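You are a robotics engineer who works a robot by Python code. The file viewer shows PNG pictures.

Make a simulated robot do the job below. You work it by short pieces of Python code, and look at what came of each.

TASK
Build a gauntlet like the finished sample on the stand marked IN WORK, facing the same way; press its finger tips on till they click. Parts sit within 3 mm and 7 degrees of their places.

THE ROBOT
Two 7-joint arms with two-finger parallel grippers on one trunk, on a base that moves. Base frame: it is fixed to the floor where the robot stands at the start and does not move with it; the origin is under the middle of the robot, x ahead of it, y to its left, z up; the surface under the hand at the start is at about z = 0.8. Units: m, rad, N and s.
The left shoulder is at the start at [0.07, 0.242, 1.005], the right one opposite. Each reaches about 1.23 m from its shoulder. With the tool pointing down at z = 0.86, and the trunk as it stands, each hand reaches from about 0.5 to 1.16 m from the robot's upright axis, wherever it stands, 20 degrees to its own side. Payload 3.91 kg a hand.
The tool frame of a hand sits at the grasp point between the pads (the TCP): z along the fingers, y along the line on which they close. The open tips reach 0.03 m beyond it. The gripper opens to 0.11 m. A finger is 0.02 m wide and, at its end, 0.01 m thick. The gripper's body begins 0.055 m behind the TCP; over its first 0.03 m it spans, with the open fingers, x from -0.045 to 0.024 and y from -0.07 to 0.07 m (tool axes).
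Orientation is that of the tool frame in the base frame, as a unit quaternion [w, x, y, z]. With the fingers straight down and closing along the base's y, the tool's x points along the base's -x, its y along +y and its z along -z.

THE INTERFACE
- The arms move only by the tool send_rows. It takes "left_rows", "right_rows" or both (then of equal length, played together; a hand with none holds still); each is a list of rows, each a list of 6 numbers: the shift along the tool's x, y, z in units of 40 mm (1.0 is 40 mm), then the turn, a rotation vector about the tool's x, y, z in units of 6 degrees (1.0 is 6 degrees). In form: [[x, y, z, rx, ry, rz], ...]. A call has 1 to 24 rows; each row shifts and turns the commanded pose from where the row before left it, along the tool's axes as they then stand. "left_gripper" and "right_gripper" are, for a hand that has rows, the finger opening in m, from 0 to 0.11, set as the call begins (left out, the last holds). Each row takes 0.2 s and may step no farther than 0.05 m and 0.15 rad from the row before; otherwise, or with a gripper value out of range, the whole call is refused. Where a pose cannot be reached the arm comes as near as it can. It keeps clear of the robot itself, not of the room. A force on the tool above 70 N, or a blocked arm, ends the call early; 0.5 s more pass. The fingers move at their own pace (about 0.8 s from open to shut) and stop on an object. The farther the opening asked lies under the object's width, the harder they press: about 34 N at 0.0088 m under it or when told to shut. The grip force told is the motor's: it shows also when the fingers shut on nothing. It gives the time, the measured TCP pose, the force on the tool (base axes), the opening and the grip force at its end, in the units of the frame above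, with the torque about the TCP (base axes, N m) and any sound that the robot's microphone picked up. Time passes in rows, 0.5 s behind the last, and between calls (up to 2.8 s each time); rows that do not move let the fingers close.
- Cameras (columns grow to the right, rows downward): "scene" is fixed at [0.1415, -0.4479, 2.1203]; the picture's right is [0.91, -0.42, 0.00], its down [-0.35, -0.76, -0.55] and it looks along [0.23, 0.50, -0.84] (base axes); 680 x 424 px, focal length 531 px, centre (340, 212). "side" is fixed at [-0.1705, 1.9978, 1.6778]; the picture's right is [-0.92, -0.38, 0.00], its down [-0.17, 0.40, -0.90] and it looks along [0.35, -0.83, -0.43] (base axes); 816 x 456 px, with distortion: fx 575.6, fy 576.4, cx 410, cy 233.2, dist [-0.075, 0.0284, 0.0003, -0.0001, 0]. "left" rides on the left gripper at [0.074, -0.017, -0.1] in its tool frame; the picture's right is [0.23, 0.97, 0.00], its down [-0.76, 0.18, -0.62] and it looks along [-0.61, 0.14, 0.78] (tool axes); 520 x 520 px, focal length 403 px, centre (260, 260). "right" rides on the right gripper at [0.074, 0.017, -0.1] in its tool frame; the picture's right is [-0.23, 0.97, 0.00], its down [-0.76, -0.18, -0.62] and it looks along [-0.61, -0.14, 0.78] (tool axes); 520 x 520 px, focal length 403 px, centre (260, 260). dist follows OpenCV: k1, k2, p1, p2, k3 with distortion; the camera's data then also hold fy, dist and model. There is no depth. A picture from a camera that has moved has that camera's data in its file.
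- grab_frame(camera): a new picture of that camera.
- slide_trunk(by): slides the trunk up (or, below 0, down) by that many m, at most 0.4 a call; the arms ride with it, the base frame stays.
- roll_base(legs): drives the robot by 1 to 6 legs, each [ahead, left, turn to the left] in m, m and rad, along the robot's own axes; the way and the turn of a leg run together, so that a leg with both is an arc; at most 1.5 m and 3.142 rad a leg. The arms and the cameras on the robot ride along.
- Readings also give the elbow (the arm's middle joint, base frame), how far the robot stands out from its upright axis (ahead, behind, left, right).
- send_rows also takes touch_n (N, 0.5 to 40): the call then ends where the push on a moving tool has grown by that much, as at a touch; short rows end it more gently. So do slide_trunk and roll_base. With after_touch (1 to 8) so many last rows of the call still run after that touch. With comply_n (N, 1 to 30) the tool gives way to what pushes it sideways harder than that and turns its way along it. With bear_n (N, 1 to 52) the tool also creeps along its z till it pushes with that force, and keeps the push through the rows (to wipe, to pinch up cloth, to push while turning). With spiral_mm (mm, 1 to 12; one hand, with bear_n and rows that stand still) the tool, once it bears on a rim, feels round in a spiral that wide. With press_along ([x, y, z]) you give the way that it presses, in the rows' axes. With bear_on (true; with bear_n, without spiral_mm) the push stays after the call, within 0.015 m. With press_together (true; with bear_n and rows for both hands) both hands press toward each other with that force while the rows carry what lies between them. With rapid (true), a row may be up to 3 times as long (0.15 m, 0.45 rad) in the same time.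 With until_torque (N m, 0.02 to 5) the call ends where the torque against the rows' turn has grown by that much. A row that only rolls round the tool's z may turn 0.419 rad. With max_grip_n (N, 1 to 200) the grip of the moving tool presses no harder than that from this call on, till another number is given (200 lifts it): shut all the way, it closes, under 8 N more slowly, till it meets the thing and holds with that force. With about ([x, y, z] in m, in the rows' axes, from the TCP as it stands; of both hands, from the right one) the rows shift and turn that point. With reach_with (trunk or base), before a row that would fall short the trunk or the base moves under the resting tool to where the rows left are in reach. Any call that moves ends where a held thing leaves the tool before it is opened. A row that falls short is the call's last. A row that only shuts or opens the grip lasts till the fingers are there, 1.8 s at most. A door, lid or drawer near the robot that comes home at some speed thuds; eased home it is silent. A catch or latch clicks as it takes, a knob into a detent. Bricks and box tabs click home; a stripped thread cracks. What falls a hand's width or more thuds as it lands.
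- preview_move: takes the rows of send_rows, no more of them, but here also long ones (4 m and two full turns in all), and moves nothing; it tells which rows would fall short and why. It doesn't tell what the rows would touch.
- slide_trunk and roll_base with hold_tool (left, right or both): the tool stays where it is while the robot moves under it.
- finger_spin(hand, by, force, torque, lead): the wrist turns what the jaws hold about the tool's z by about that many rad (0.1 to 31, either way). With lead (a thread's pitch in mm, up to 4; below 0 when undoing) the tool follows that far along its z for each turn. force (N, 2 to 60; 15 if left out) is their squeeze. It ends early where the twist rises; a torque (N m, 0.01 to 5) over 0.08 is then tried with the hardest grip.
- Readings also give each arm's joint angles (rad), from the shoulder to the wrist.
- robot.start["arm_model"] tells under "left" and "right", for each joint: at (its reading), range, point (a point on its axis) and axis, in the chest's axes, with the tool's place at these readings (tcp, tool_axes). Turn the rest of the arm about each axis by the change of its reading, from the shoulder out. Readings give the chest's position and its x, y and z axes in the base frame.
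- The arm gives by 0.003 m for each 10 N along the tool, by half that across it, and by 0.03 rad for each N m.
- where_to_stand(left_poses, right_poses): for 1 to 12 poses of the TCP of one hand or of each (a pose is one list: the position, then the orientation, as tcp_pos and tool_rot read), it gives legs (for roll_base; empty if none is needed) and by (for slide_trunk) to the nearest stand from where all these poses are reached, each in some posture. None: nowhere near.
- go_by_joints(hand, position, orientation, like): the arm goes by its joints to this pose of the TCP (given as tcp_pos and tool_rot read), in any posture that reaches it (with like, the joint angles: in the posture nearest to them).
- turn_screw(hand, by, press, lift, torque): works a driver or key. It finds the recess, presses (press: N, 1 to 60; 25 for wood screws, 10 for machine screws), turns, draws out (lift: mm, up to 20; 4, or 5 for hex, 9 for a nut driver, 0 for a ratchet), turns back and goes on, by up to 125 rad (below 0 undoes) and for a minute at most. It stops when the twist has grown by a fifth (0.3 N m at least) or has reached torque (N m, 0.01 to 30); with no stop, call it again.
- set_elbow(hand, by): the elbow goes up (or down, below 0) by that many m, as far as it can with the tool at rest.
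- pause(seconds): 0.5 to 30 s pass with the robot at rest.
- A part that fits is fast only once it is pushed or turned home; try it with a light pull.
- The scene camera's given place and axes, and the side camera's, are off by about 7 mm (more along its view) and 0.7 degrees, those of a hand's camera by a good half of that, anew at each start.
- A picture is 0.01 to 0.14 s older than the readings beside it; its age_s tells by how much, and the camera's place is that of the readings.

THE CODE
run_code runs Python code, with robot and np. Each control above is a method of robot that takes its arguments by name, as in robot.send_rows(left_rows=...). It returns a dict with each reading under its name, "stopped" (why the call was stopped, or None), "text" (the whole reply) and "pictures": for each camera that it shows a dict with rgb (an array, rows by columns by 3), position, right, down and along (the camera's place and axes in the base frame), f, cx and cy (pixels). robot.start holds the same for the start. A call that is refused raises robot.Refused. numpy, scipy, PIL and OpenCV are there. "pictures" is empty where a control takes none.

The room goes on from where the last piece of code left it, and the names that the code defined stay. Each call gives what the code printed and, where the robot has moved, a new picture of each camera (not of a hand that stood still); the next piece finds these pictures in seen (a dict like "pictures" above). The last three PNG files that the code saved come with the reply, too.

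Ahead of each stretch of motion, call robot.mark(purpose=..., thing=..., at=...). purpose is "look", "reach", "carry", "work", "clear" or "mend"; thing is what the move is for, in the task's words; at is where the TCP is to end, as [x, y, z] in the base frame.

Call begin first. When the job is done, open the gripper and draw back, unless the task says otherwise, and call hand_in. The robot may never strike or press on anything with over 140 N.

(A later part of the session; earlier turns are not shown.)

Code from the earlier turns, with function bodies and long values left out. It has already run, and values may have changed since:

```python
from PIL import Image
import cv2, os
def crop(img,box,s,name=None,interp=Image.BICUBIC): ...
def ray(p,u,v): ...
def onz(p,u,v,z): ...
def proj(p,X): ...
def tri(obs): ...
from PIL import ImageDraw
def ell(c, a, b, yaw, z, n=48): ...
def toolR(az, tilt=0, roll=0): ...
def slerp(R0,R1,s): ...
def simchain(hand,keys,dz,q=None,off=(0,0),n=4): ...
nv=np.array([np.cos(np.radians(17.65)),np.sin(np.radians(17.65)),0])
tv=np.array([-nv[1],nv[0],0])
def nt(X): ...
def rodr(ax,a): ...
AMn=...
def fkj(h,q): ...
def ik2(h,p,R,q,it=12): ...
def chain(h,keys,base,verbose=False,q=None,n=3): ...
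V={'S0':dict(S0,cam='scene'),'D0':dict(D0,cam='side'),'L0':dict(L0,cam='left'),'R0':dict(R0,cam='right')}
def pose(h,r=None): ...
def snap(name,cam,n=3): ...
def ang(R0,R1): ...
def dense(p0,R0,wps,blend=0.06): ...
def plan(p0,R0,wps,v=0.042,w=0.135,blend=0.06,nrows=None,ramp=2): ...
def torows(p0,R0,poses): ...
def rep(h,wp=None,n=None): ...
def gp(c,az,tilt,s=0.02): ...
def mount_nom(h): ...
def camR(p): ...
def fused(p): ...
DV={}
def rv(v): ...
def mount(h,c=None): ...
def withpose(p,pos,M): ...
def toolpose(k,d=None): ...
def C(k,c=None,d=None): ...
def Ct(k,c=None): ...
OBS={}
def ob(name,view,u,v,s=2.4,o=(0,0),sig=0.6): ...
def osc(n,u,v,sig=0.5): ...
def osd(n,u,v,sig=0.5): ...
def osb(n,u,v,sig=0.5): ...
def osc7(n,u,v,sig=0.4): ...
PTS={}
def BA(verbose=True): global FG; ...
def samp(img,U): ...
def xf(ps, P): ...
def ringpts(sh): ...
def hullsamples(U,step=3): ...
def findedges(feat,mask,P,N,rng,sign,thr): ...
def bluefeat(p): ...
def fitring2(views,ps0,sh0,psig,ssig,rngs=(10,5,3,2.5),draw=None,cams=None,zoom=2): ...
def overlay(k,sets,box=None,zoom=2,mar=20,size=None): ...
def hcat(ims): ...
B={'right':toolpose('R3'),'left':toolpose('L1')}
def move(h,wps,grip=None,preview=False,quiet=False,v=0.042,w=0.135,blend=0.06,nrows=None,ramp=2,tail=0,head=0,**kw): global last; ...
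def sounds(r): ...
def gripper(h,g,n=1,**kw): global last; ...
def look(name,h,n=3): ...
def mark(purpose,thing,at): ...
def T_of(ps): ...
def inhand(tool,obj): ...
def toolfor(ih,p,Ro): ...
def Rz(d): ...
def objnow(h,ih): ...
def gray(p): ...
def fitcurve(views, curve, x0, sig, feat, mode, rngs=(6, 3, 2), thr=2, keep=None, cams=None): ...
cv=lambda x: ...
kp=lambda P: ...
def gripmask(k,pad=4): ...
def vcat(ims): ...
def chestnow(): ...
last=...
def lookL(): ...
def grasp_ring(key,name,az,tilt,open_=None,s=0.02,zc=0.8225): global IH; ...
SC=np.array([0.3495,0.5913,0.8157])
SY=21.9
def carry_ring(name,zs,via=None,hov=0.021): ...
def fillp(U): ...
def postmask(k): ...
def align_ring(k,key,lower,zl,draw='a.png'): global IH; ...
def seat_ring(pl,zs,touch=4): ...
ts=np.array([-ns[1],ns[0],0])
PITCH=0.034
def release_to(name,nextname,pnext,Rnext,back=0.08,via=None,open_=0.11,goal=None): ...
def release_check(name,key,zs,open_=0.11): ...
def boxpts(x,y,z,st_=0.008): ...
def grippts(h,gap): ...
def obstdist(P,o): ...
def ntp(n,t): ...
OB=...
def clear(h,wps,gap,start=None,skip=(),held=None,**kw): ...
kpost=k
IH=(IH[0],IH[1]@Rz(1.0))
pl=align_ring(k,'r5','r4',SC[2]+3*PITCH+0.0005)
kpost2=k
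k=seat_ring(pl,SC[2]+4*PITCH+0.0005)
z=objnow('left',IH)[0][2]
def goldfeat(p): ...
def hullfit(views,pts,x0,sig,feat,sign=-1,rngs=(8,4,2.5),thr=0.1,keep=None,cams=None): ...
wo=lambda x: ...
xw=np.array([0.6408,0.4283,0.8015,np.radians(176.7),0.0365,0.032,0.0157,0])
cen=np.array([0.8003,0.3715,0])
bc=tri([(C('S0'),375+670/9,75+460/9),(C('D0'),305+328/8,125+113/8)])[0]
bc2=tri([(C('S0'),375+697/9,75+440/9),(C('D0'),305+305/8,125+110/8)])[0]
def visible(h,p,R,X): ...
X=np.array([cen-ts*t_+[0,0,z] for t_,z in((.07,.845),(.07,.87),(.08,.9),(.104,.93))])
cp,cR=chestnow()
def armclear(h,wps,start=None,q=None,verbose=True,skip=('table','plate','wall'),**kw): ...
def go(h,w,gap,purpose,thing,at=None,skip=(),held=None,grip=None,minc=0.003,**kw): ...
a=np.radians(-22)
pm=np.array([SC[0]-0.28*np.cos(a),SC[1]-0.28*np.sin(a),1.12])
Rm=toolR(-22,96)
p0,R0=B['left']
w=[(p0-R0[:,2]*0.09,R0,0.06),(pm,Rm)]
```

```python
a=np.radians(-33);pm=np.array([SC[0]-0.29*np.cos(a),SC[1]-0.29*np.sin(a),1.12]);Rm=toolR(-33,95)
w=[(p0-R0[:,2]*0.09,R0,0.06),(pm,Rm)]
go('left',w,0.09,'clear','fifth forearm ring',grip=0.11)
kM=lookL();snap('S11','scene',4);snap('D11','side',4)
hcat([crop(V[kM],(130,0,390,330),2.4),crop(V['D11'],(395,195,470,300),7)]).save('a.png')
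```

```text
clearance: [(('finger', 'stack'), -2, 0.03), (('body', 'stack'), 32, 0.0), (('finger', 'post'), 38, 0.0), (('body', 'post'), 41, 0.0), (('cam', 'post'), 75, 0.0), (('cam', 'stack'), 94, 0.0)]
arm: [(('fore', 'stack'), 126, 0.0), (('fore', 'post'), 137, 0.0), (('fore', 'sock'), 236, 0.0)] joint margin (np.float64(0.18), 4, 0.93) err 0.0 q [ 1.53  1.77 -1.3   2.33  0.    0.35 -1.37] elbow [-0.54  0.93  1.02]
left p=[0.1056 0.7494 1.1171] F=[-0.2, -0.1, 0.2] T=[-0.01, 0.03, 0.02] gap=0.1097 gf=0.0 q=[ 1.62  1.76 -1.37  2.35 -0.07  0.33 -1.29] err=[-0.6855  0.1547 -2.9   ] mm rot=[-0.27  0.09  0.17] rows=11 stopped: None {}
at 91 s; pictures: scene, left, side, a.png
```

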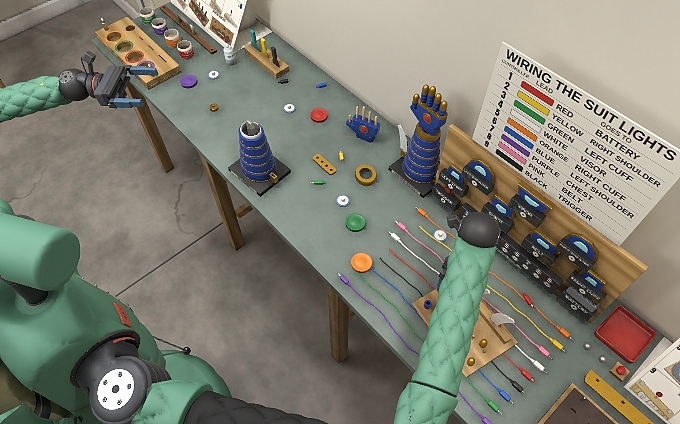

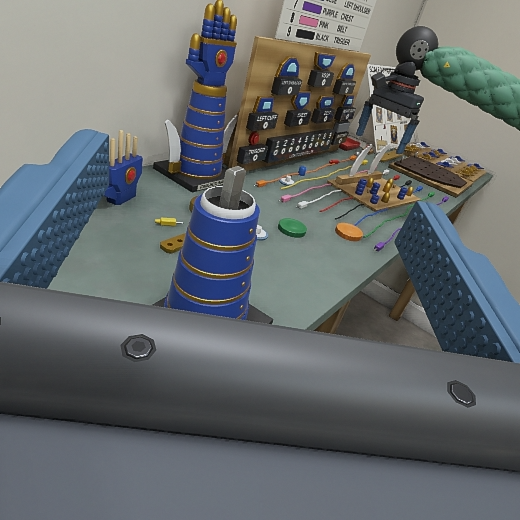

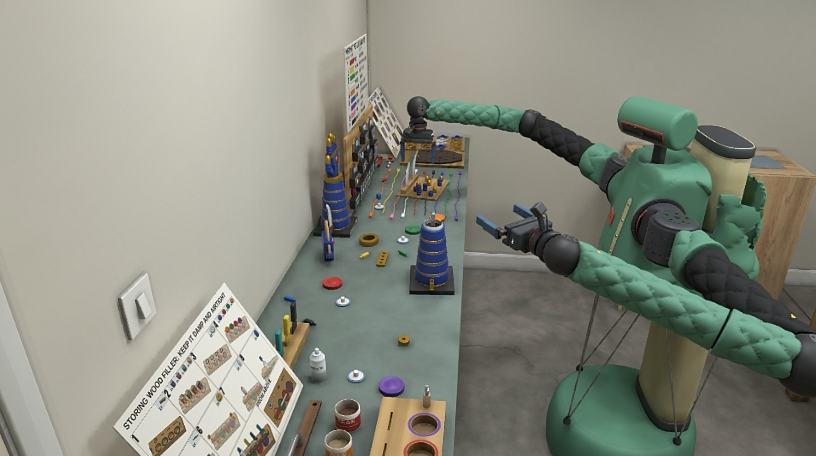

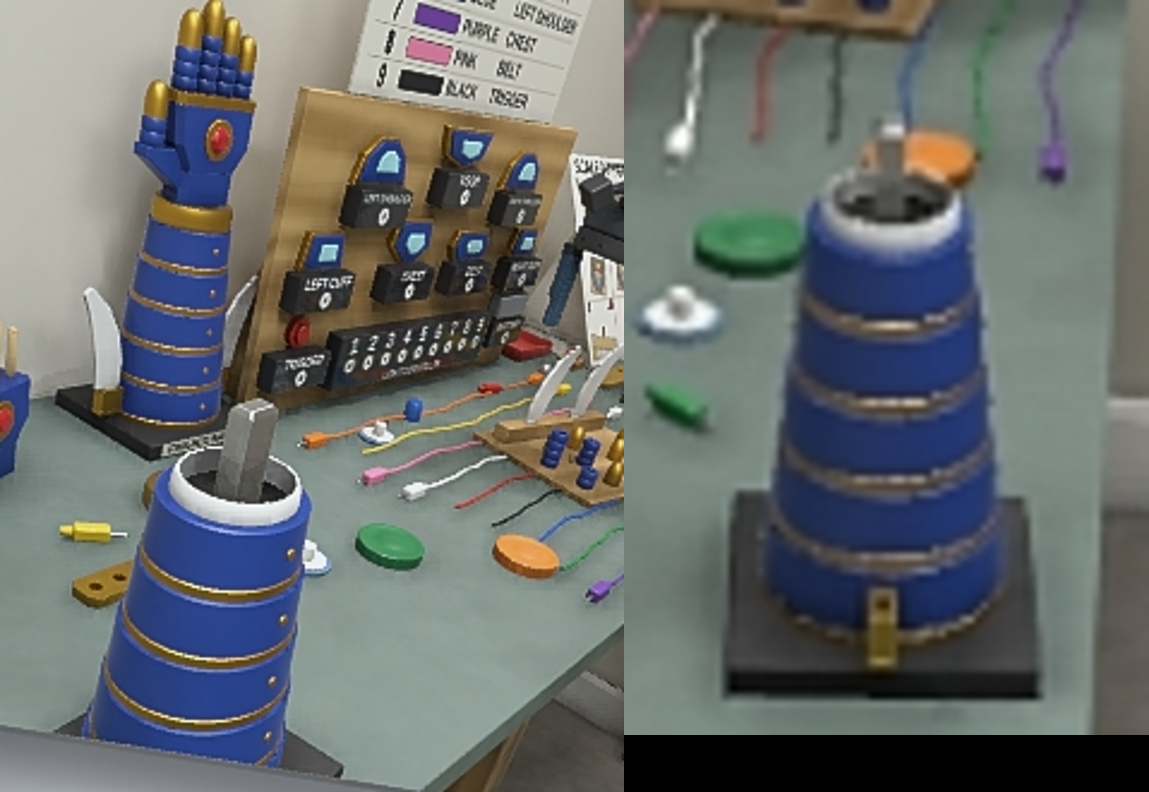

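```python
snap(kM,'left',8)
hcat([crop(V[kM],(175,0,250,100),8),crop(V[kM],(325,135,420,210),6.5)]).save('a.png')
hcat([crop(V['R10'],(330,90,410,335),3.6),crop(V['S0'],(455,275,525,335),9)]).save('b.png')
```

```text
at 91 s; pictures: a.png, b.png
```

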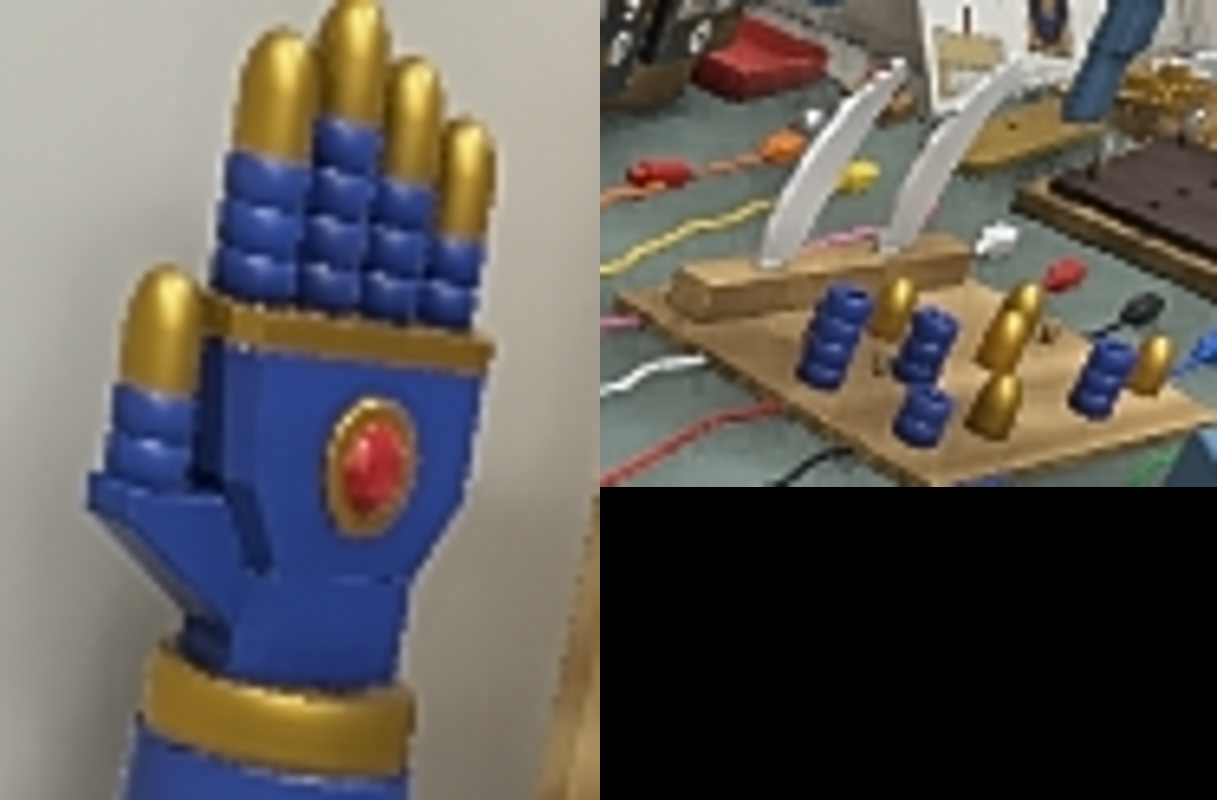

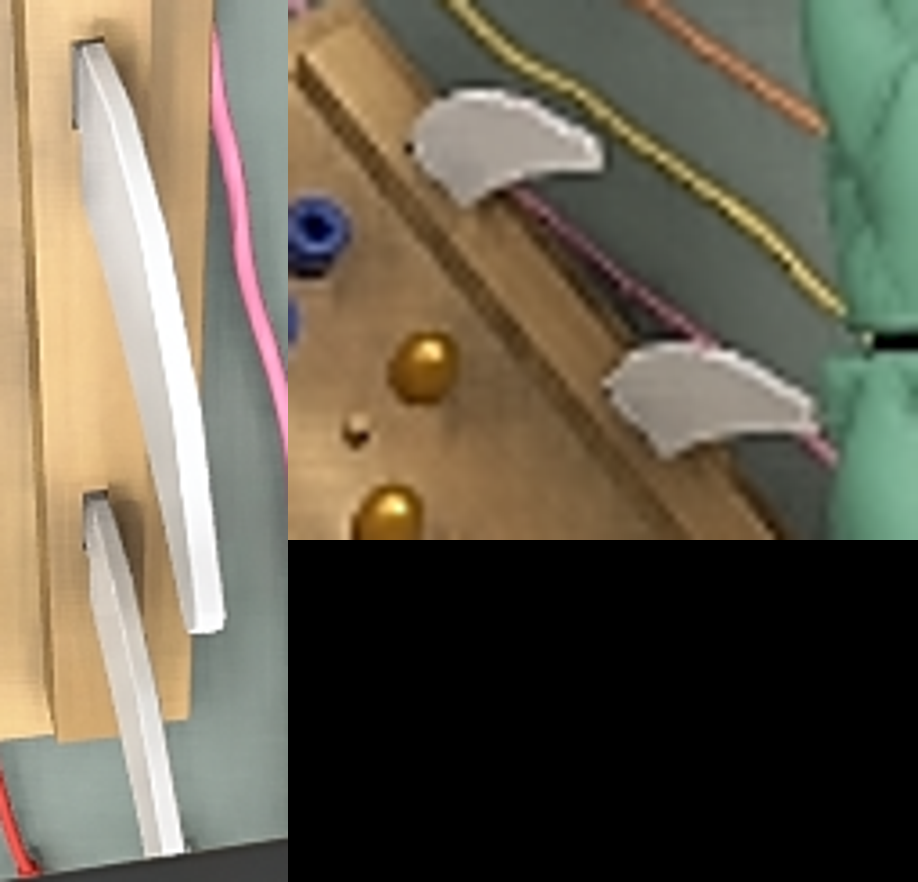

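```python
V['M']=V[kM]
for n,a in dict(trayc=(90,95),slvL=(452,208),slvS1=(239,228),slvS2=(586,327),slvM1=(454,437),slvM2=(353,683),t3=(357,806),f1tip=(851,686),rackA=(713,72)).items(): ob(n,'R10',*a,2.6,(60,0))
osc7('slvM1',610,419);osc7('slvM2',639,639);osc7('t3',707,888);ob('f1tip','S0',314,158,9,(455,275));ob('f2tip','S0',524,418,9,(455,275));ob('rackA','S0',14,52,9,(455,275))
for n,a in dict(slvL=(248,297),slvS1=(329,398),slvM1=(337,317),slvM2=(514,346),f1tip=(301,64),f2tip=(433,58)).items(): ob(n,'M',*a,6.5,(325,135))
for n,a in dict(posttop=(253,407),h4=(94,587),h3=(122,578),ytip=(126,535),yend=(60,530),sfin=(88,289),redend=(457,506),blackend=(494,524)).items(): ob(n,'M',*a,2.4,(130,0))
ob('posttop',kpost,330.5,80.5,1);ob('posttop',kpost2,283,172.5,1)
for n,a in dict(h1=(72,53),h2=(62.5,76),h3=(52.5,99),h4=(42,122.5)).items(): ob(n,kpost2,a[0]+.5,a[1]+.5,1,sig=0.8)
BA();B['right']=toolpose('R10')
for n in('slvL','slvS1','slvS2','slvM1','slvM2','trayc','t3','f1tip','f2tip','rackA','posttop','sfin','smid','sockL','h1','h4','midtop','thumbtop','jewel'): print(n,PTS[n])
```

```text
left [-3.5 -1.6  0. ] [-0.19 -0.21 -0.08] +- [0.4 0.3 0.7] [0.08 0.09 0.08]
right [ 1.7 -0.3  0.8] [ 0.28 -0.35  0.17] +- [0.6 0.4 0.6] [0.13 0.14 0.09]
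scene [ 5.2 -0.6  4.1] [ 0.33  0.15 -0.44] +- [5.  3.6 4.1] [0.16 0.2  0.09]
side [-0.1 -0.   0.7] [-0.23  0.29  0.36] +- [4.1 4.6 5.3] [0.17 0.21 0.12]
FG [0.0095 0.0297 0.0004] cost 39.533092648826624
R2 rms 0.26 [ 0.1 -0.   0.3] []
R3 rms 0.29 [-0.  -0.4 -0.1] []
S0 rms 0.28  []
D0 rms 0.26  []
R4 rms 0.19 [ 0.5  0.2 -0.3] []
M rms 0.35 [-0.2 -0.3  0.1] []
R10 rms 0.13 [-0.5  0.7  0.1] []
R1 rms 0.18 [-0.8  0.1  0.3] []
L0 rms 0.14 [ 0.2  0.1 -0. ] []
L18 rms 0.25 [ 1.1 -0.1  0.2] []
R5 rms 0.1 [-0.3 -0.5 -0.1] []
L2 rms 0.17 [ 0.3  0.6 -0.2] []
R9 rms 0.11 [-0.2 -0.2  0.1] []
R6 rms 0.16 [-0.7 -0.2 -0.1] []
L1 rms 0.37 [0.4 0.5 0.4] []
L13 rms 0.02 [-0.1  0.2 -0.2] []
('L0', -1, -1) [-0.0177  1.0109]
slvL [ 0.6408 -0.0242  0.8462]
slvS1 [ 0.592  -0.0309  0.8262]
slvS2 [ 0.668  -0.0574  0.8256]
slvM1 [ 0.6356 -0.0777  0.8378]
slvM2 [ 0.5996 -0.1526  0.8372]
trayc [ 0.5592 -0.0067  0.8057]
t3 [ 0.5842 -0.2336  0.8067]
f1tip [ 0.7148 -0.0981  0.9116]
f2tip [ 0.7197 -0.1883  0.9169]
rackA [ 0.6947 -0.0066  0.8247]
posttop [0.3493 0.5906 1.0255]
sfin [0.7709 0.4735 0.9321]
smid [0.798  0.3828 1.1517]
sockL [0.3253 0.6554 0.8429]
h1 [0.5525 0.4939 0.8074]
h4 [0.5337 0.5572 0.8074]
midtop [0.7058 0.5853 0.9326]
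thumbtop [0.6797 0.6244 0.8685]
jewel [0.6988 0.5662 0.8533]
at 91 s; pictures: none, as the robot has not moved
```

```python
c=C('R10');zr=0.8247
f=lambda u,v:onz(c,330+u/3.6,90+v/3.6,zr)
s1=[f(73,43),f(103,40),f(74,128)];s2=[f(83,494),f(108,492),f(84,548)]
print(s1,s2)
ra=onz(c,60+713/2.6,72/2.6,zr);rb=onz(c,60+744/2.6,770/2.6,zr);rc=onz(c,60+811/2.6,56/2.6,zr);d=rb-ra;print(ra,rb,rc,np.degrees(np.arctan2(d[1],d[0])))
d=s2[0]-s1[0];print(np.degrees(np.arctan2(d[1],d[0])),np.linalg.norm(d),np.linalg.norm(s1[1]-s1[0]),np.linalg.norm(s1[2]-s1[0]))
def rectify(k,o,ex,ey,xr,yr,ppm=5000,grid=0.01,cam=None):
    xs=np.arange(xr[0],xr[1],1/ppm)+.5/ppm;ys=np.arange(yr[1],yr[0],-1/ppm)-.5/ppm
    X,Y=np.meshgrid(xs,ys);P=np.array(o)+X.reshape(-1,1)*ex+Y.reshape(-1,1)*ey
    U=proj(cam or C(k),P).reshape(*X.shape,2).astype(np.float32)-.5
    im=Image.fromarray(cv2.remap(V[k]['rgb'],U[...,0],U[...,1],cv2.INTER_CUBIC));d=ImageDraw.Draw(im)
    if grid:
        for x in np.arange(np.ceil(xr[0]/grid),xr[1]/grid)*grid:
            for y in np.arange(np.ceil(yr[0]/grid),yr[1]/grid)*grid:
                u,v=(x-xr[0])*ppm,(yr[1]-y)*ppm;r=4 if abs(x)<1e-6 and abs(y)<1e-6 else 1;d.line([u-r,v,u+r,v],fill='red');d.line([u,v-r,u,v+r],fill='red')
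    return im
ez=np.array([0,0,1.]);FA=-85.5
eo=Rz(FA)[:,0];so1=(s1[0]+s1[1])/2+eo*0.008
print(so1)
hcat([rectify('M',so1,eo,ez,(-.02,.14),(-.025,.105),4000),rectify('M',cen+ts*0.07+[0,0,.843],ts,ez,(-.02,.05),(-.025,.105),4000),rectify('S0',cen+ts*0.07+[0,0,.843],ts,ez,(-.02,.05),(-.025,.105),4000)]).save('a.png')
o=PTS['sockL'];et=Rz(SY+90)[:,0];en=Rz(SY)[:,0]
hcat([rectify('R9',o,en,et,(-.012,.012),(-.018,.018),14000,0.005),rectify('L2',o,en,et,(-.012,.012),(-.018,.018),14000,0.005),rectify('R10',so1,Rz(FA+90)[:,0],-eo,(-.012,.012),(-.018,.018),14000,0.005)]).save('b.png')
```

```text
[array([ 0.7064, -0.0457,  0.8247]), array([ 0.7112, -0.0454,  0.8247]), array([ 0.7078, -0.0598,  0.8247])] [array([ 0.7159, -0.1353,  0.8247]), array([ 0.7209, -0.135 ,  0.8247]), array([ 0.7173, -0.1489,  0.8247])]
[ 0.6947 -0.0066  0.8247] [ 0.7164 -0.2049  0.8247] [ 0.7142 -0.0049  0.8247] -83.75699920148264
-83.91906023569867 0.0901164449257562 0.004848738019337562 0.014235631080453767
[ 0.7094 -0.0535  0.8247]
at 91 s; pictures: a.png, b.png
```

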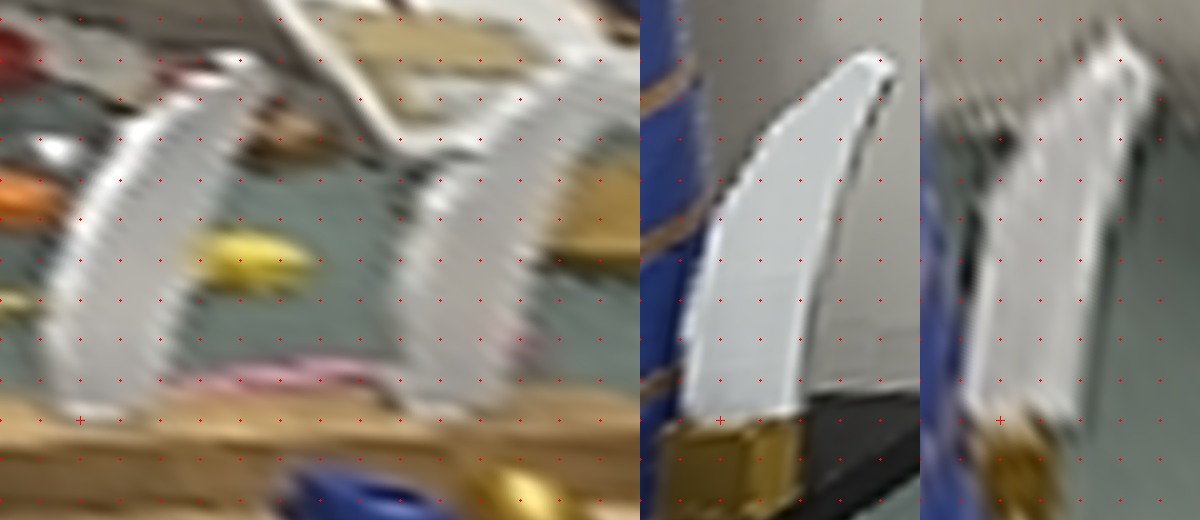

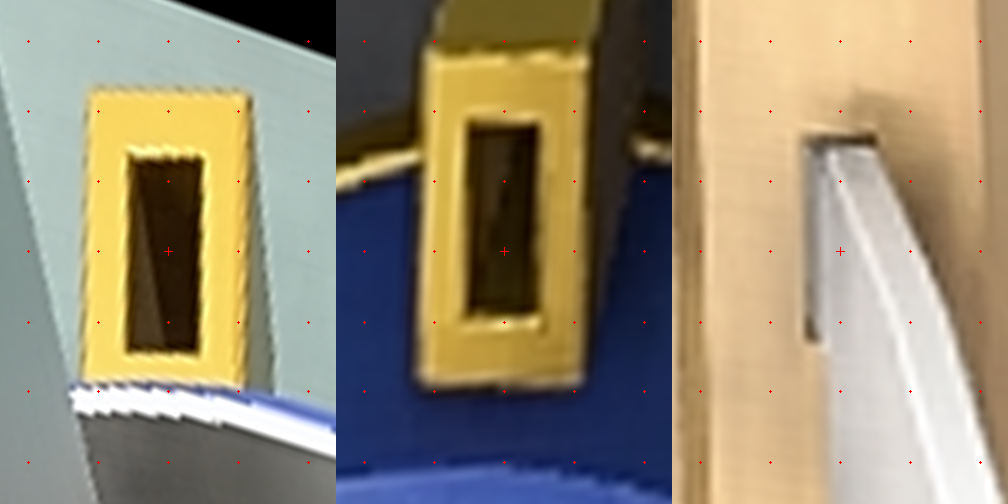

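```python
u,v=proj(C('L2'),o+et*0.0022)[0];ob('sockL','L2',u,v,1)
BA(False);B['right']=toolpose('R10');print(PTS['sockL'],PTS['slotc'],SC+et*0.07)
NR=[10]
def lookR(n=3):
    NR[0]+=1;k='R%d'%NR[0];look(k,'right',n);return k
FA=-83.9;eo=Rz(FA)[:,0]
slot={1:np.array([0.7095,-0.0525,0.8247]),2:np.array([0.7191,-0.1421,0.8247])}
OB['fin1']=('box',*(slot[1]+eo*0.02)[:2],FA,.027,.003,.915)
pg,Rg=gp(slot[2]+eo*0.010+[0,0,0.036],FA+180,35)
go('right',[(pg+[0,0,0.075],Rg)],0.04,'reach','fin for the right socket',at=pg,grip=0.04)
k=lookR();crop(V[k],(150,40,400,350),3,'a.png')
```

```text
[0.3247 0.6564 0.8416] [0.6177 0.0814 0.8275] [0.3234 0.6562 0.8157]
clearance: [(('finger', 'fin1'), 14, 0.44), (('body', 'board'), 91, 0.94), (('body', 'fin1'), 98, 0.33), (('cam', 'board'), 113, 0.94), (('finger', 'board'), 118, 0.94), (('finger', 'table'), 120, 0.94)]
arm: [(('fore', 'board'), 132, 0.89), (('fore', 'fin1'), 188, 0.33), (('fore', 'sample'), 342, 0.0)] joint margin (np.float64(0.27), 6, 0.0) err 0.0 q [ 1.68  1.2  -1.51  1.17 -1.01  1.59 -1.31] elbow [ 0.25 -0.39  1.03]
right p=[ 0.7188 -0.1636  0.9529] F=[0.2, 0.5, -0.3] T=[0.0, 0.05, 0.0] gap=0.0559 gf=0.1 q=[ 1.65  1.22 -1.46  1.19 -1.01  1.59 -1.3 ] err=[-2.5817 -0.15    0.817 ] mm rot=[0.38 0.02 0.11] rows=7 stopped: None {}
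at 93 s; pictures: scene, right, side, a.png
```

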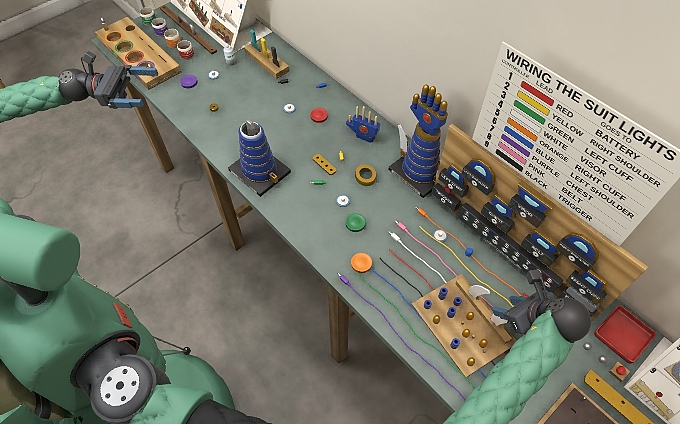

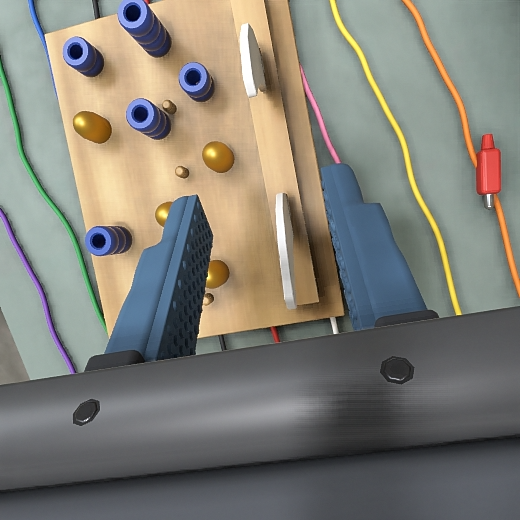

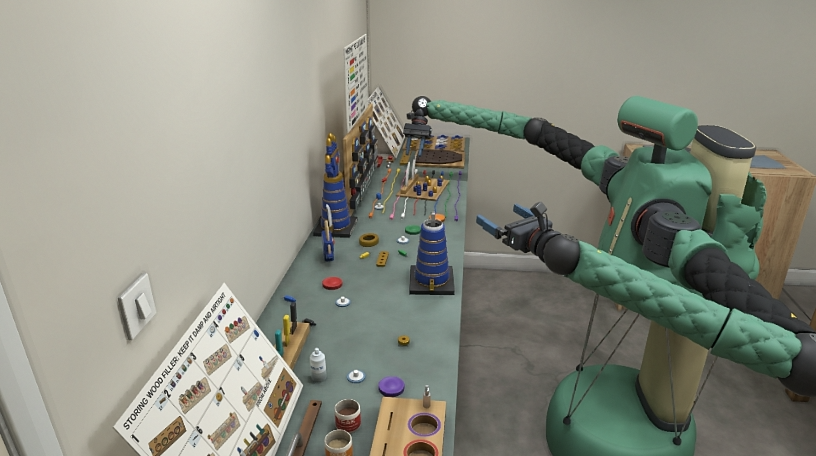

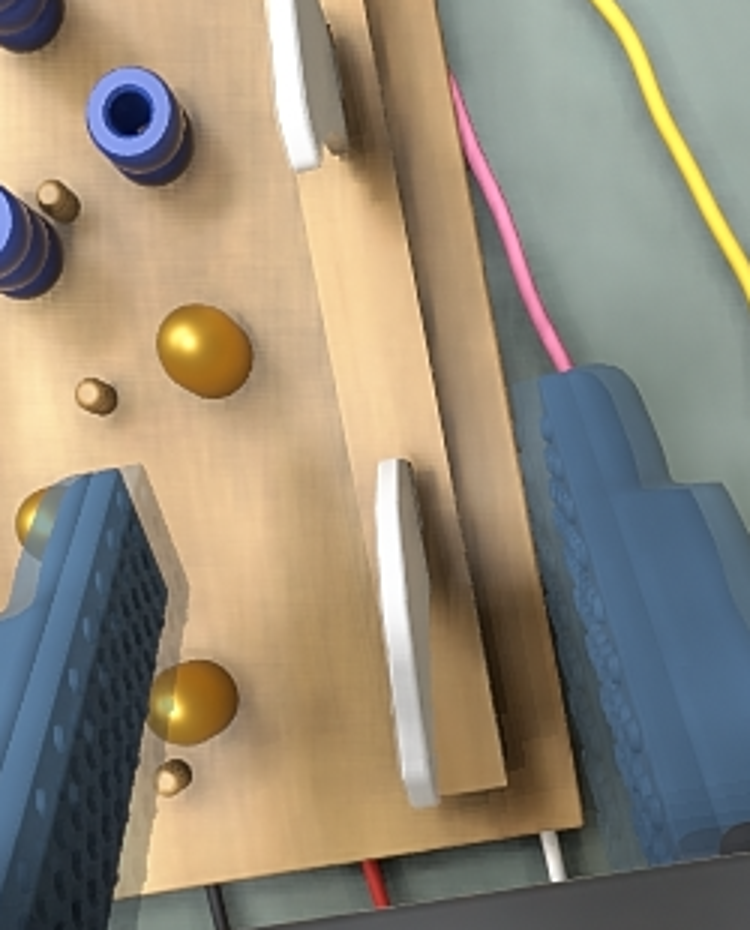

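```python
def grab(cam,n=1,settle=True):
    ims=[];prev=None;hist=[]
    for i in range(n+14):
        r=robot.grab_frame(camera=cam);p=r['pictures'][cam];im=p['rgb'].astype(np.float32);hist.append(np.array(p['position']))
        if prev is not None:
            df=cv2.GaussianBlur(im-prev,(0,0),2);df=np.abs(df-np.median(df)).max()
            if np.abs(hist[-1]-hist[-2]).max()>1e-6 or df>14: ims=[]
        ims.append(im);prev=im
        if len(ims)>=n: break
    p=dict(p);p['rgb']=np.clip(np.mean(ims,0)+.5,0,255).astype(np.uint8);p['avg']=np.mean(ims,0);p['hist']=np.array(hist)
    return p,r
old=V[k]['position'];look(k,'right',4);V[k]['gap']=0.04;print(old,V[k]['position'],len(V[k]['hist']),toolpose(k)[0],pose('right')[0])
for n,a in dict(slvS2=(127,110),f1tip=(305,164),f2tip=(424,800)).items(): ob(n,k,*a,3,(150,40))
ob('slvS1',k,76,50.5,1,sig=1);ob('slvM1',k,141,113.5,1,sig=1);ob('slvM2',k,101,241.5,1,sig=1);ob('slvL',k,133,13,1,sig=1)
ob('rackB',k,506,786,3,(150,40));ob('rackB','R10',822,765,2.6,(60,0),sig=3)
del OBS['f2tip']['M']
BA(False);B['right']=toolpose(k);print(DV[k],PTS['f1tip'],PTS['f2tip'])
hcat([rectify(k,slot[2],Rz(FA+90)[:,0],-eo,(-.015,.015),(-.07,.018),8000,0.005),rectify(k,slot[1],Rz(FA+90)[:,0],-eo,(-.015,.015),(-.07,.018),8000,0.005),rectify('R10',slot[2],Rz(FA+90)[:,0],-eo,(-.015,.015),(-.07,.018),8000,0.005),crop(V[k],(0,0,280,330),2.1)]).save('a.png')
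for i in(1,2): print((PTS['f%dtip'%i]-slot[i])@Rz(FA))
```

```text
[ 0.7369 -0.1591  1.0776] [ 0.7369 -0.1591  1.0776] 4 [ 0.7197 -0.1637  0.953 ] [ 0.7188 -0.1636  0.9529]
[ 0.0002  0.0004  0.0002 -0.0005  0.0006  0.0004] [ 0.7147 -0.0998  0.9098] [ 0.7242 -0.1881  0.9124]
[0.0475 0.0001 0.0851]
[0.0462 0.0002 0.0877]
at 93 s; pictures: a.png
```

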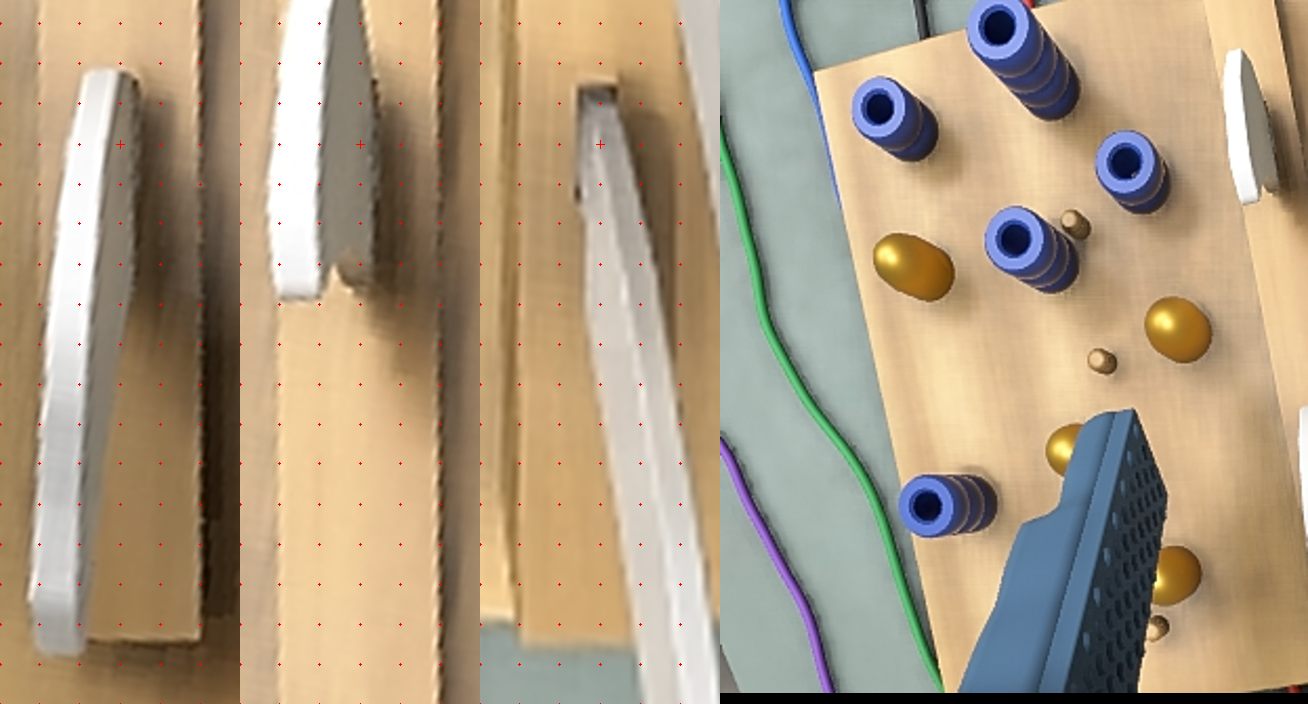

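```python
go('right',[(pg+[0,0,0.04],Rg,0.02),(pg,Rg)],0.04,'reach','fin for the right socket',v=0.018,grip=0.025)
ka=lookR();V[ka]['gap']=0.025
hcat([rectify(ka,slot[2],Rz(FA+90)[:,0],-eo,(-.02,.02),(-.04,.04),8000,0.005),crop(V[ka],(170,40,370,340),2.1)]).save('a.png')
```

```text
clearance: [(('finger', 'fin1'), 42, 0.2), (('finger', 'table'), 45, 0.9), (('body', 'fin1'), 79, 0.9), (('body', 'board'), 91, 0.6), (('cam', 'fin1'), 94, 0.9), (('body', 'table'), 94, 0.9)]
arm: [(('fore', 'board'), 132, 0.6), (('fore', 'fin1'), 163, 0.8), (('upper', 'fin1'), 485, 0.0)] joint margin (np.float64(0.43), 6, 0.0) err 0.0 q [ 1.55  1.21 -1.48  1.19 -1.01  1.5  -1.36] elbow [ 0.25 -0.4   1.  ]
right p=[ 0.7205 -0.1649  0.876 ] F=[0.1, -0.2, 0.4] T=[0.02, -0.02, -0.01] gap=0.0251 gf=0.0 q=[ 1.54  1.23 -1.46  1.21 -1.02  1.5  -1.35] err=[-0.8817 -1.45   -1.083 ] mm rot=[-0.49 -0.08 -0.25] rows=7 stopped: None {}
at 95 s; pictures: scene, right, side, a.png
```

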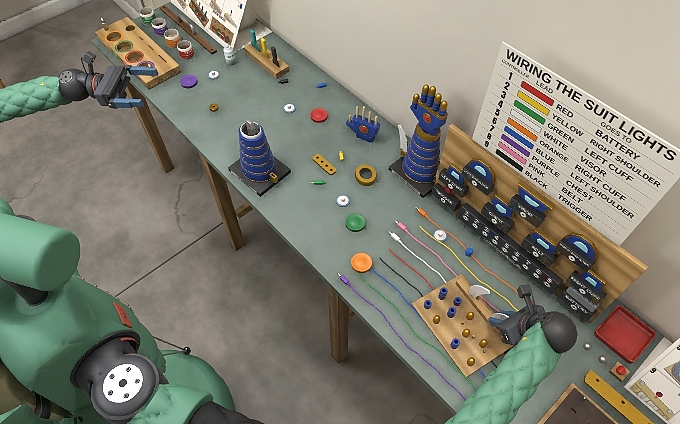

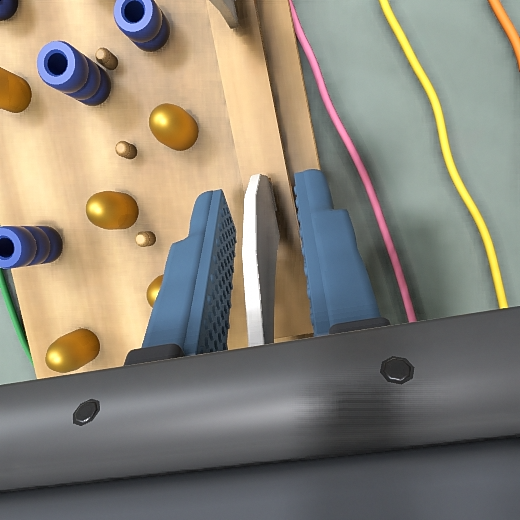

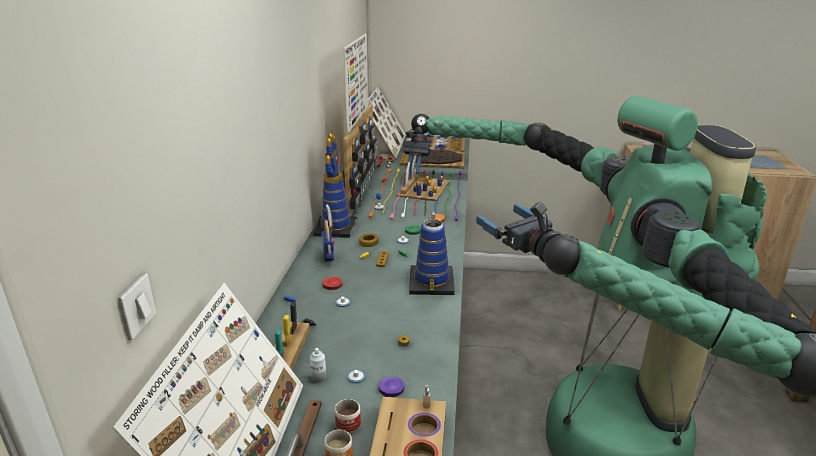

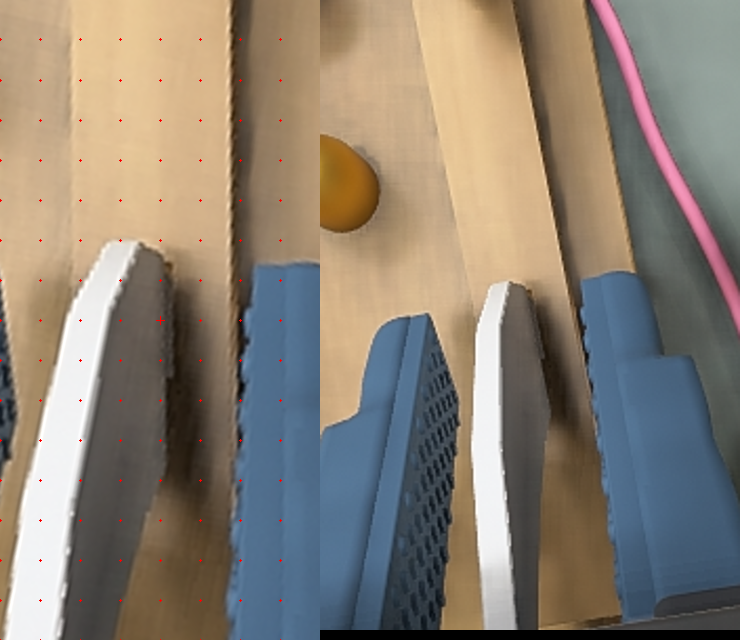

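```python
el=Rz(FA+90)[:,0]
s2=slot[2]-0.001*el+0.0002*-eo
tp=toolpose(ka);rel=tp[1].T@(s2-tp[0]);print(rel,tp[1].T@ez,tp[1].T@eo)
print('tip',tp[1].T@(PTS['f2tip']-0.001*el-tp[0]))
move('right',[(tp[0]+tp[1][:,1]*rel[1],tp[1])],grip=0.0,ramp=0,tail=4,max_grip_n=20)
kb=lookR()
hcat([rectify(kb,slot[2],el,-eo,(-.02,.02),(-.04,.04),8000,0.005),crop(V[kb],(170,40,370,340),2.1)]).save('a.png')
```

```text
[-0.0105 -0.0005  0.0545] [ 0.5674  0.001  -0.8234] [-0.8234  0.0036 -0.5674]
tip [ 0.001   0.     -0.0441]
right p=[ 0.72   -0.1646  0.8762] F=[0.7, -0.7, 0.0] T=[-0.05, -0.05, 0.03] gap=0.0037 gf=21.1 q=[ 1.55  1.23 -1.48  1.21 -1.01  1.5  -1.35] err=[-0.3245 -0.3963  0.6808] mm rot=[ 0.1   0.2  -0.07] rows=5 stopped: None {'left_mean force': [-0.11, -0.04, 0.07], 'right_mean force': [-0.12, -0.55, -0.04]}
at 97 s; pictures: scene, right, side, a.png
```

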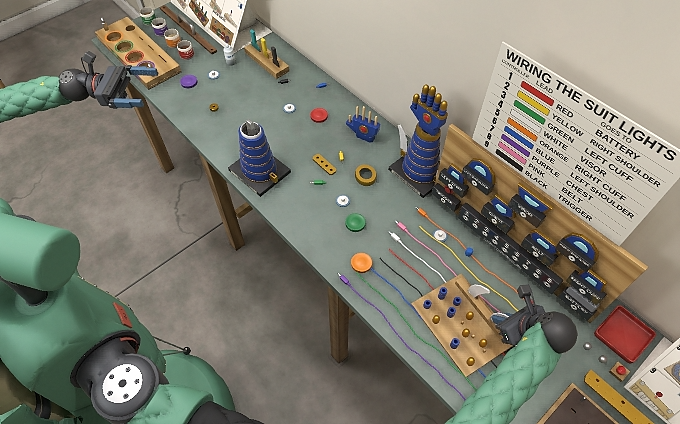

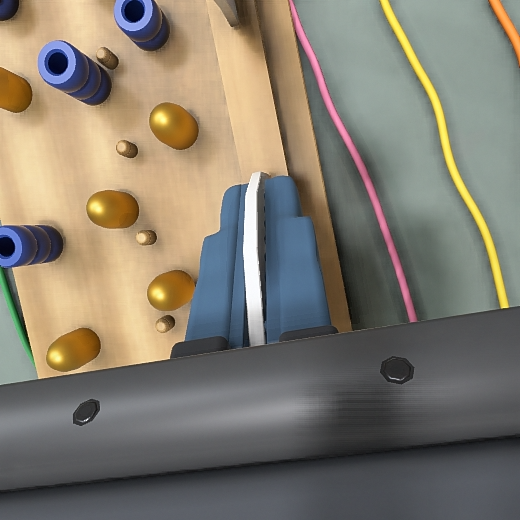

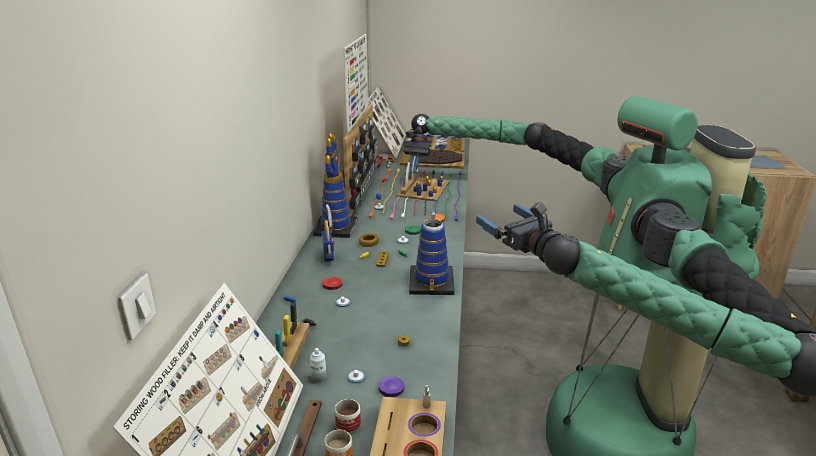

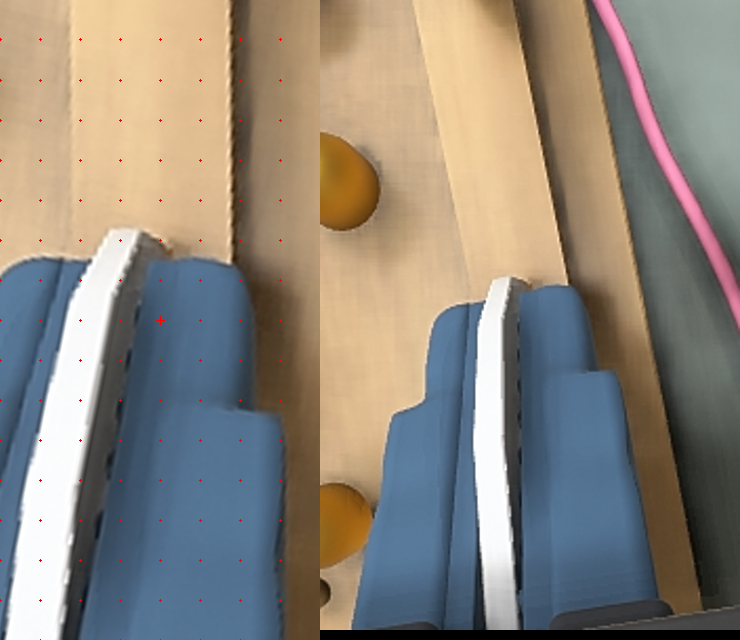

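```python
tpa=toolpose(ka)
IHF=(np.array([-0.0104,0.0,0.0545]),tpa[1].T@Rz(FA)@rv([0,np.radians(2),0]))
# the blade lies flat on the pads: its normal is the tool's y
zf=IHF[1][:,2].copy();zf[1]=0;zf/=np.linalg.norm(zf);yf=np.array([0,np.sign(IHF[1][1,1]),0]);IHF=(IHF[0],np.c_[np.cross(yf,zf),yf,zf]);print(IHF)
sockR=np.array([0.3745,0.526,0.8414]);RfR=Rz(SY-90)
o=objnow('right',IHF)
finpts=np.array([[x,0,z] for x,z in((-.006,-.02),(.006,-.02),(0,-.01),(.018,0),(-.007,0),(-.008,.03),(.045,.09))])@IHF[1].T+IHF[0]
OB['stack']=('cyl',SC[0],SC[1],0.042,0.992);OB['stack1']=('cyl',SC[0],SC[1],0.056,0.88);OB['stack2']=('cyl',SC[0],SC[1],0.049,0.93)
w=[(*toolfor(IHF,o[0]+[0,0,0.05],o[1]),0.015),(*toolfor(IHF,o[0]+[-0.06,0.02,0.13],o[1]),0.06),(*toolfor(IHF,sockR-et*0.09+[0,0,0.09],RfR),0.06),toolfor(IHF,sockR-et*0.022+[0,0,0.032],RfR)]
go('right',w,0.004,'carry','fin for the right socket',at=toolfor(IHF,sockR,RfR)[0],held=finpts,v=0.04)
k=lookR()
hcat([rectify(k,sockR,en,et,(-.02,.02),(-.03,.03),12000,0.005),crop(V[k],(170,40,370,340),2.1)]).save('a.png')
```

```text
(array([-0.0104,  0.    ,  0.0545]), array([[-0.8427,  0.    ,  0.5384],
       [ 0.    ,  1.    ,  0.    ],
       [-0.5384,  0.    , -0.8427]]))
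clearance: [(('held', 'table'), 6, 0.0), (('held', 'sock'), 11, 0.99), (('held', 'stack1'), 29, 0.99), (('held', 'fin1'), 31, 0.09), (('held', 'stack2'), 35, 0.99), (('finger', 'fin1'), 35, 0.08)]
arm: [(('fore', 'board'), 133, 0.0), (('fore', 'stack'), 149, 0.97), (('fore', 'post'), 167, 0.97)] joint margin (np.float64(0.42), 6, 0.16) err 0.0 q [ 1.62  0.6  -1.49  1.84 -1.29  1.14 -0.4 ] elbow [ 0.4  -0.11  1.03]
right p=[0.3903 0.4846 0.9262] F=[0.1, 0.4, 0.0] T=[0.01, 0.0, -0.02] gap=0.0037 gf=20.9 q=[ 1.68  0.62 -1.54  1.87 -1.25  1.1  -0.4 ] err=[-0.0804 -1.8963  1.273 ] mm rot=[-0.05  0.1   0.12] rows=24 stopped: None {}
at 103 s; pictures: scene, right, side, a.png
```

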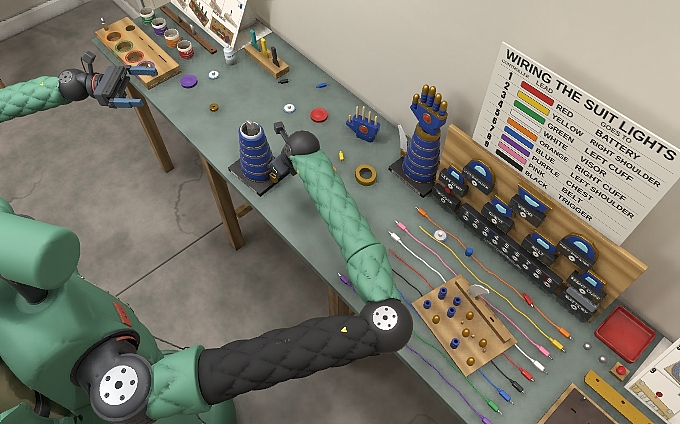

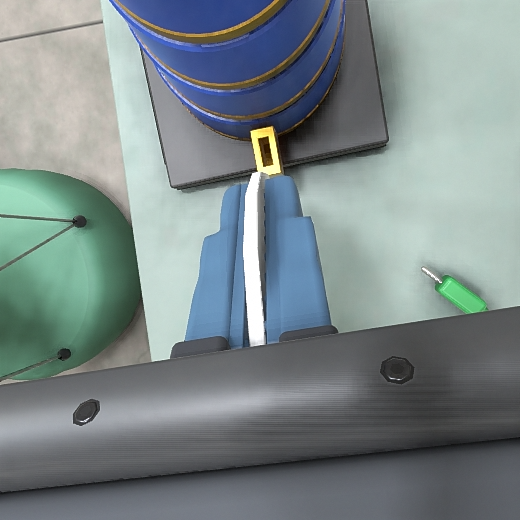

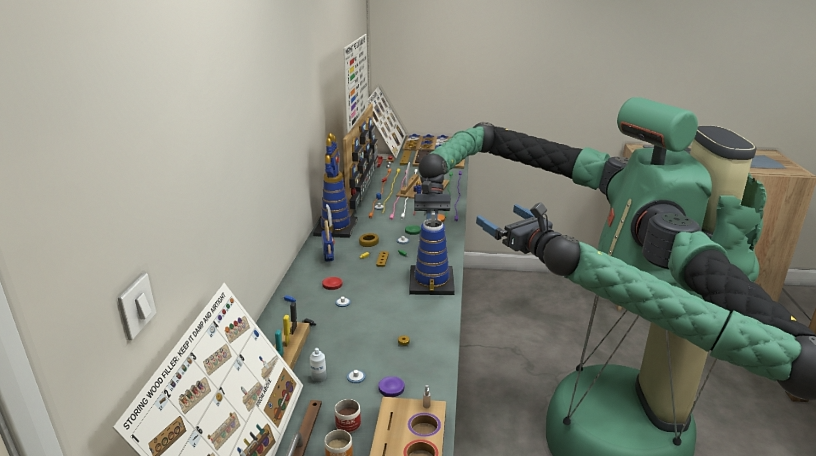

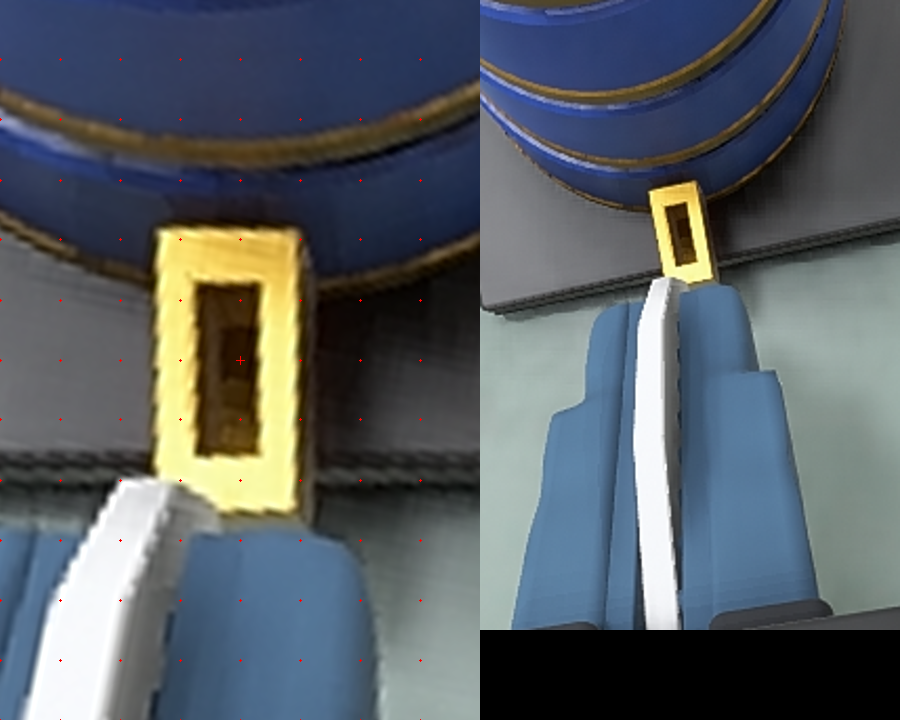

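```python
sR=sockR+en*(228-240)/12000+et*(360-368)/12000
def unrect(k,o,ex,ey,X,xr,yr,ppm):
    c=C(k);out=[]
    for x in np.atleast_2d(X):
        u,v=proj(c,x)[0];oo,d=ray(c,u,v);nrm=np.cross(ex,ey);P=oo+d*((o-oo)@nrm)/(d@nrm)-o;out.append([(P@ex-xr[0])*ppm,(yr[1]-P@ey)*ppm])
    return np.round(out,1)
o=objnow('right',IHF)
print(unrect(k,sockR,en,et,np.array([[-.0063,.002,-.018],[-.0063,.002,-.022],[-.0063,.002,0]])@o[1].T+o[0],(-.02,.02),(-.03,.03),12000),o[1][:,1],en)
move('right',[(*toolfor(IHF,sR+[0,0,0.030],RfR),0.004),toolfor(IHF,sR+[0,0,0.025],RfR)],v=0.008)
k=lookR()
o=objnow('right',IHF);print(o[0]-sR)
hcat([rectify(k,o[0]*[1,1,0]+[0,0,sR[2]],en,et,(-.02,.02),(-.02,.03),12000,0.005),crop(V[k],(210,110,330,230),5)]).save('a.png')
```

```text
[[245.7 559.3]
 [249.6 563.5]
 [225.5 538. ]] [ 0.9272  0.3747 -0.0017] [0.9278 0.373  0.    ]
right p=[0.3791 0.5071 0.9164] F=[-0.6, 1.1, 1.3] T=[-0.04, -0.03, -0.03] gap=0.0037 gf=20.9 q=[ 1.68  0.58 -1.55  1.86 -1.27  1.08 -0.37] err=[-2.3955  1.1828 -1.527 ] mm rot=[-0.3   0.13  0.16] rows=6 stopped: None {}
[-0.0013  0.0011  0.0236]
at 105 s; pictures: scene, right, side, a.png
```

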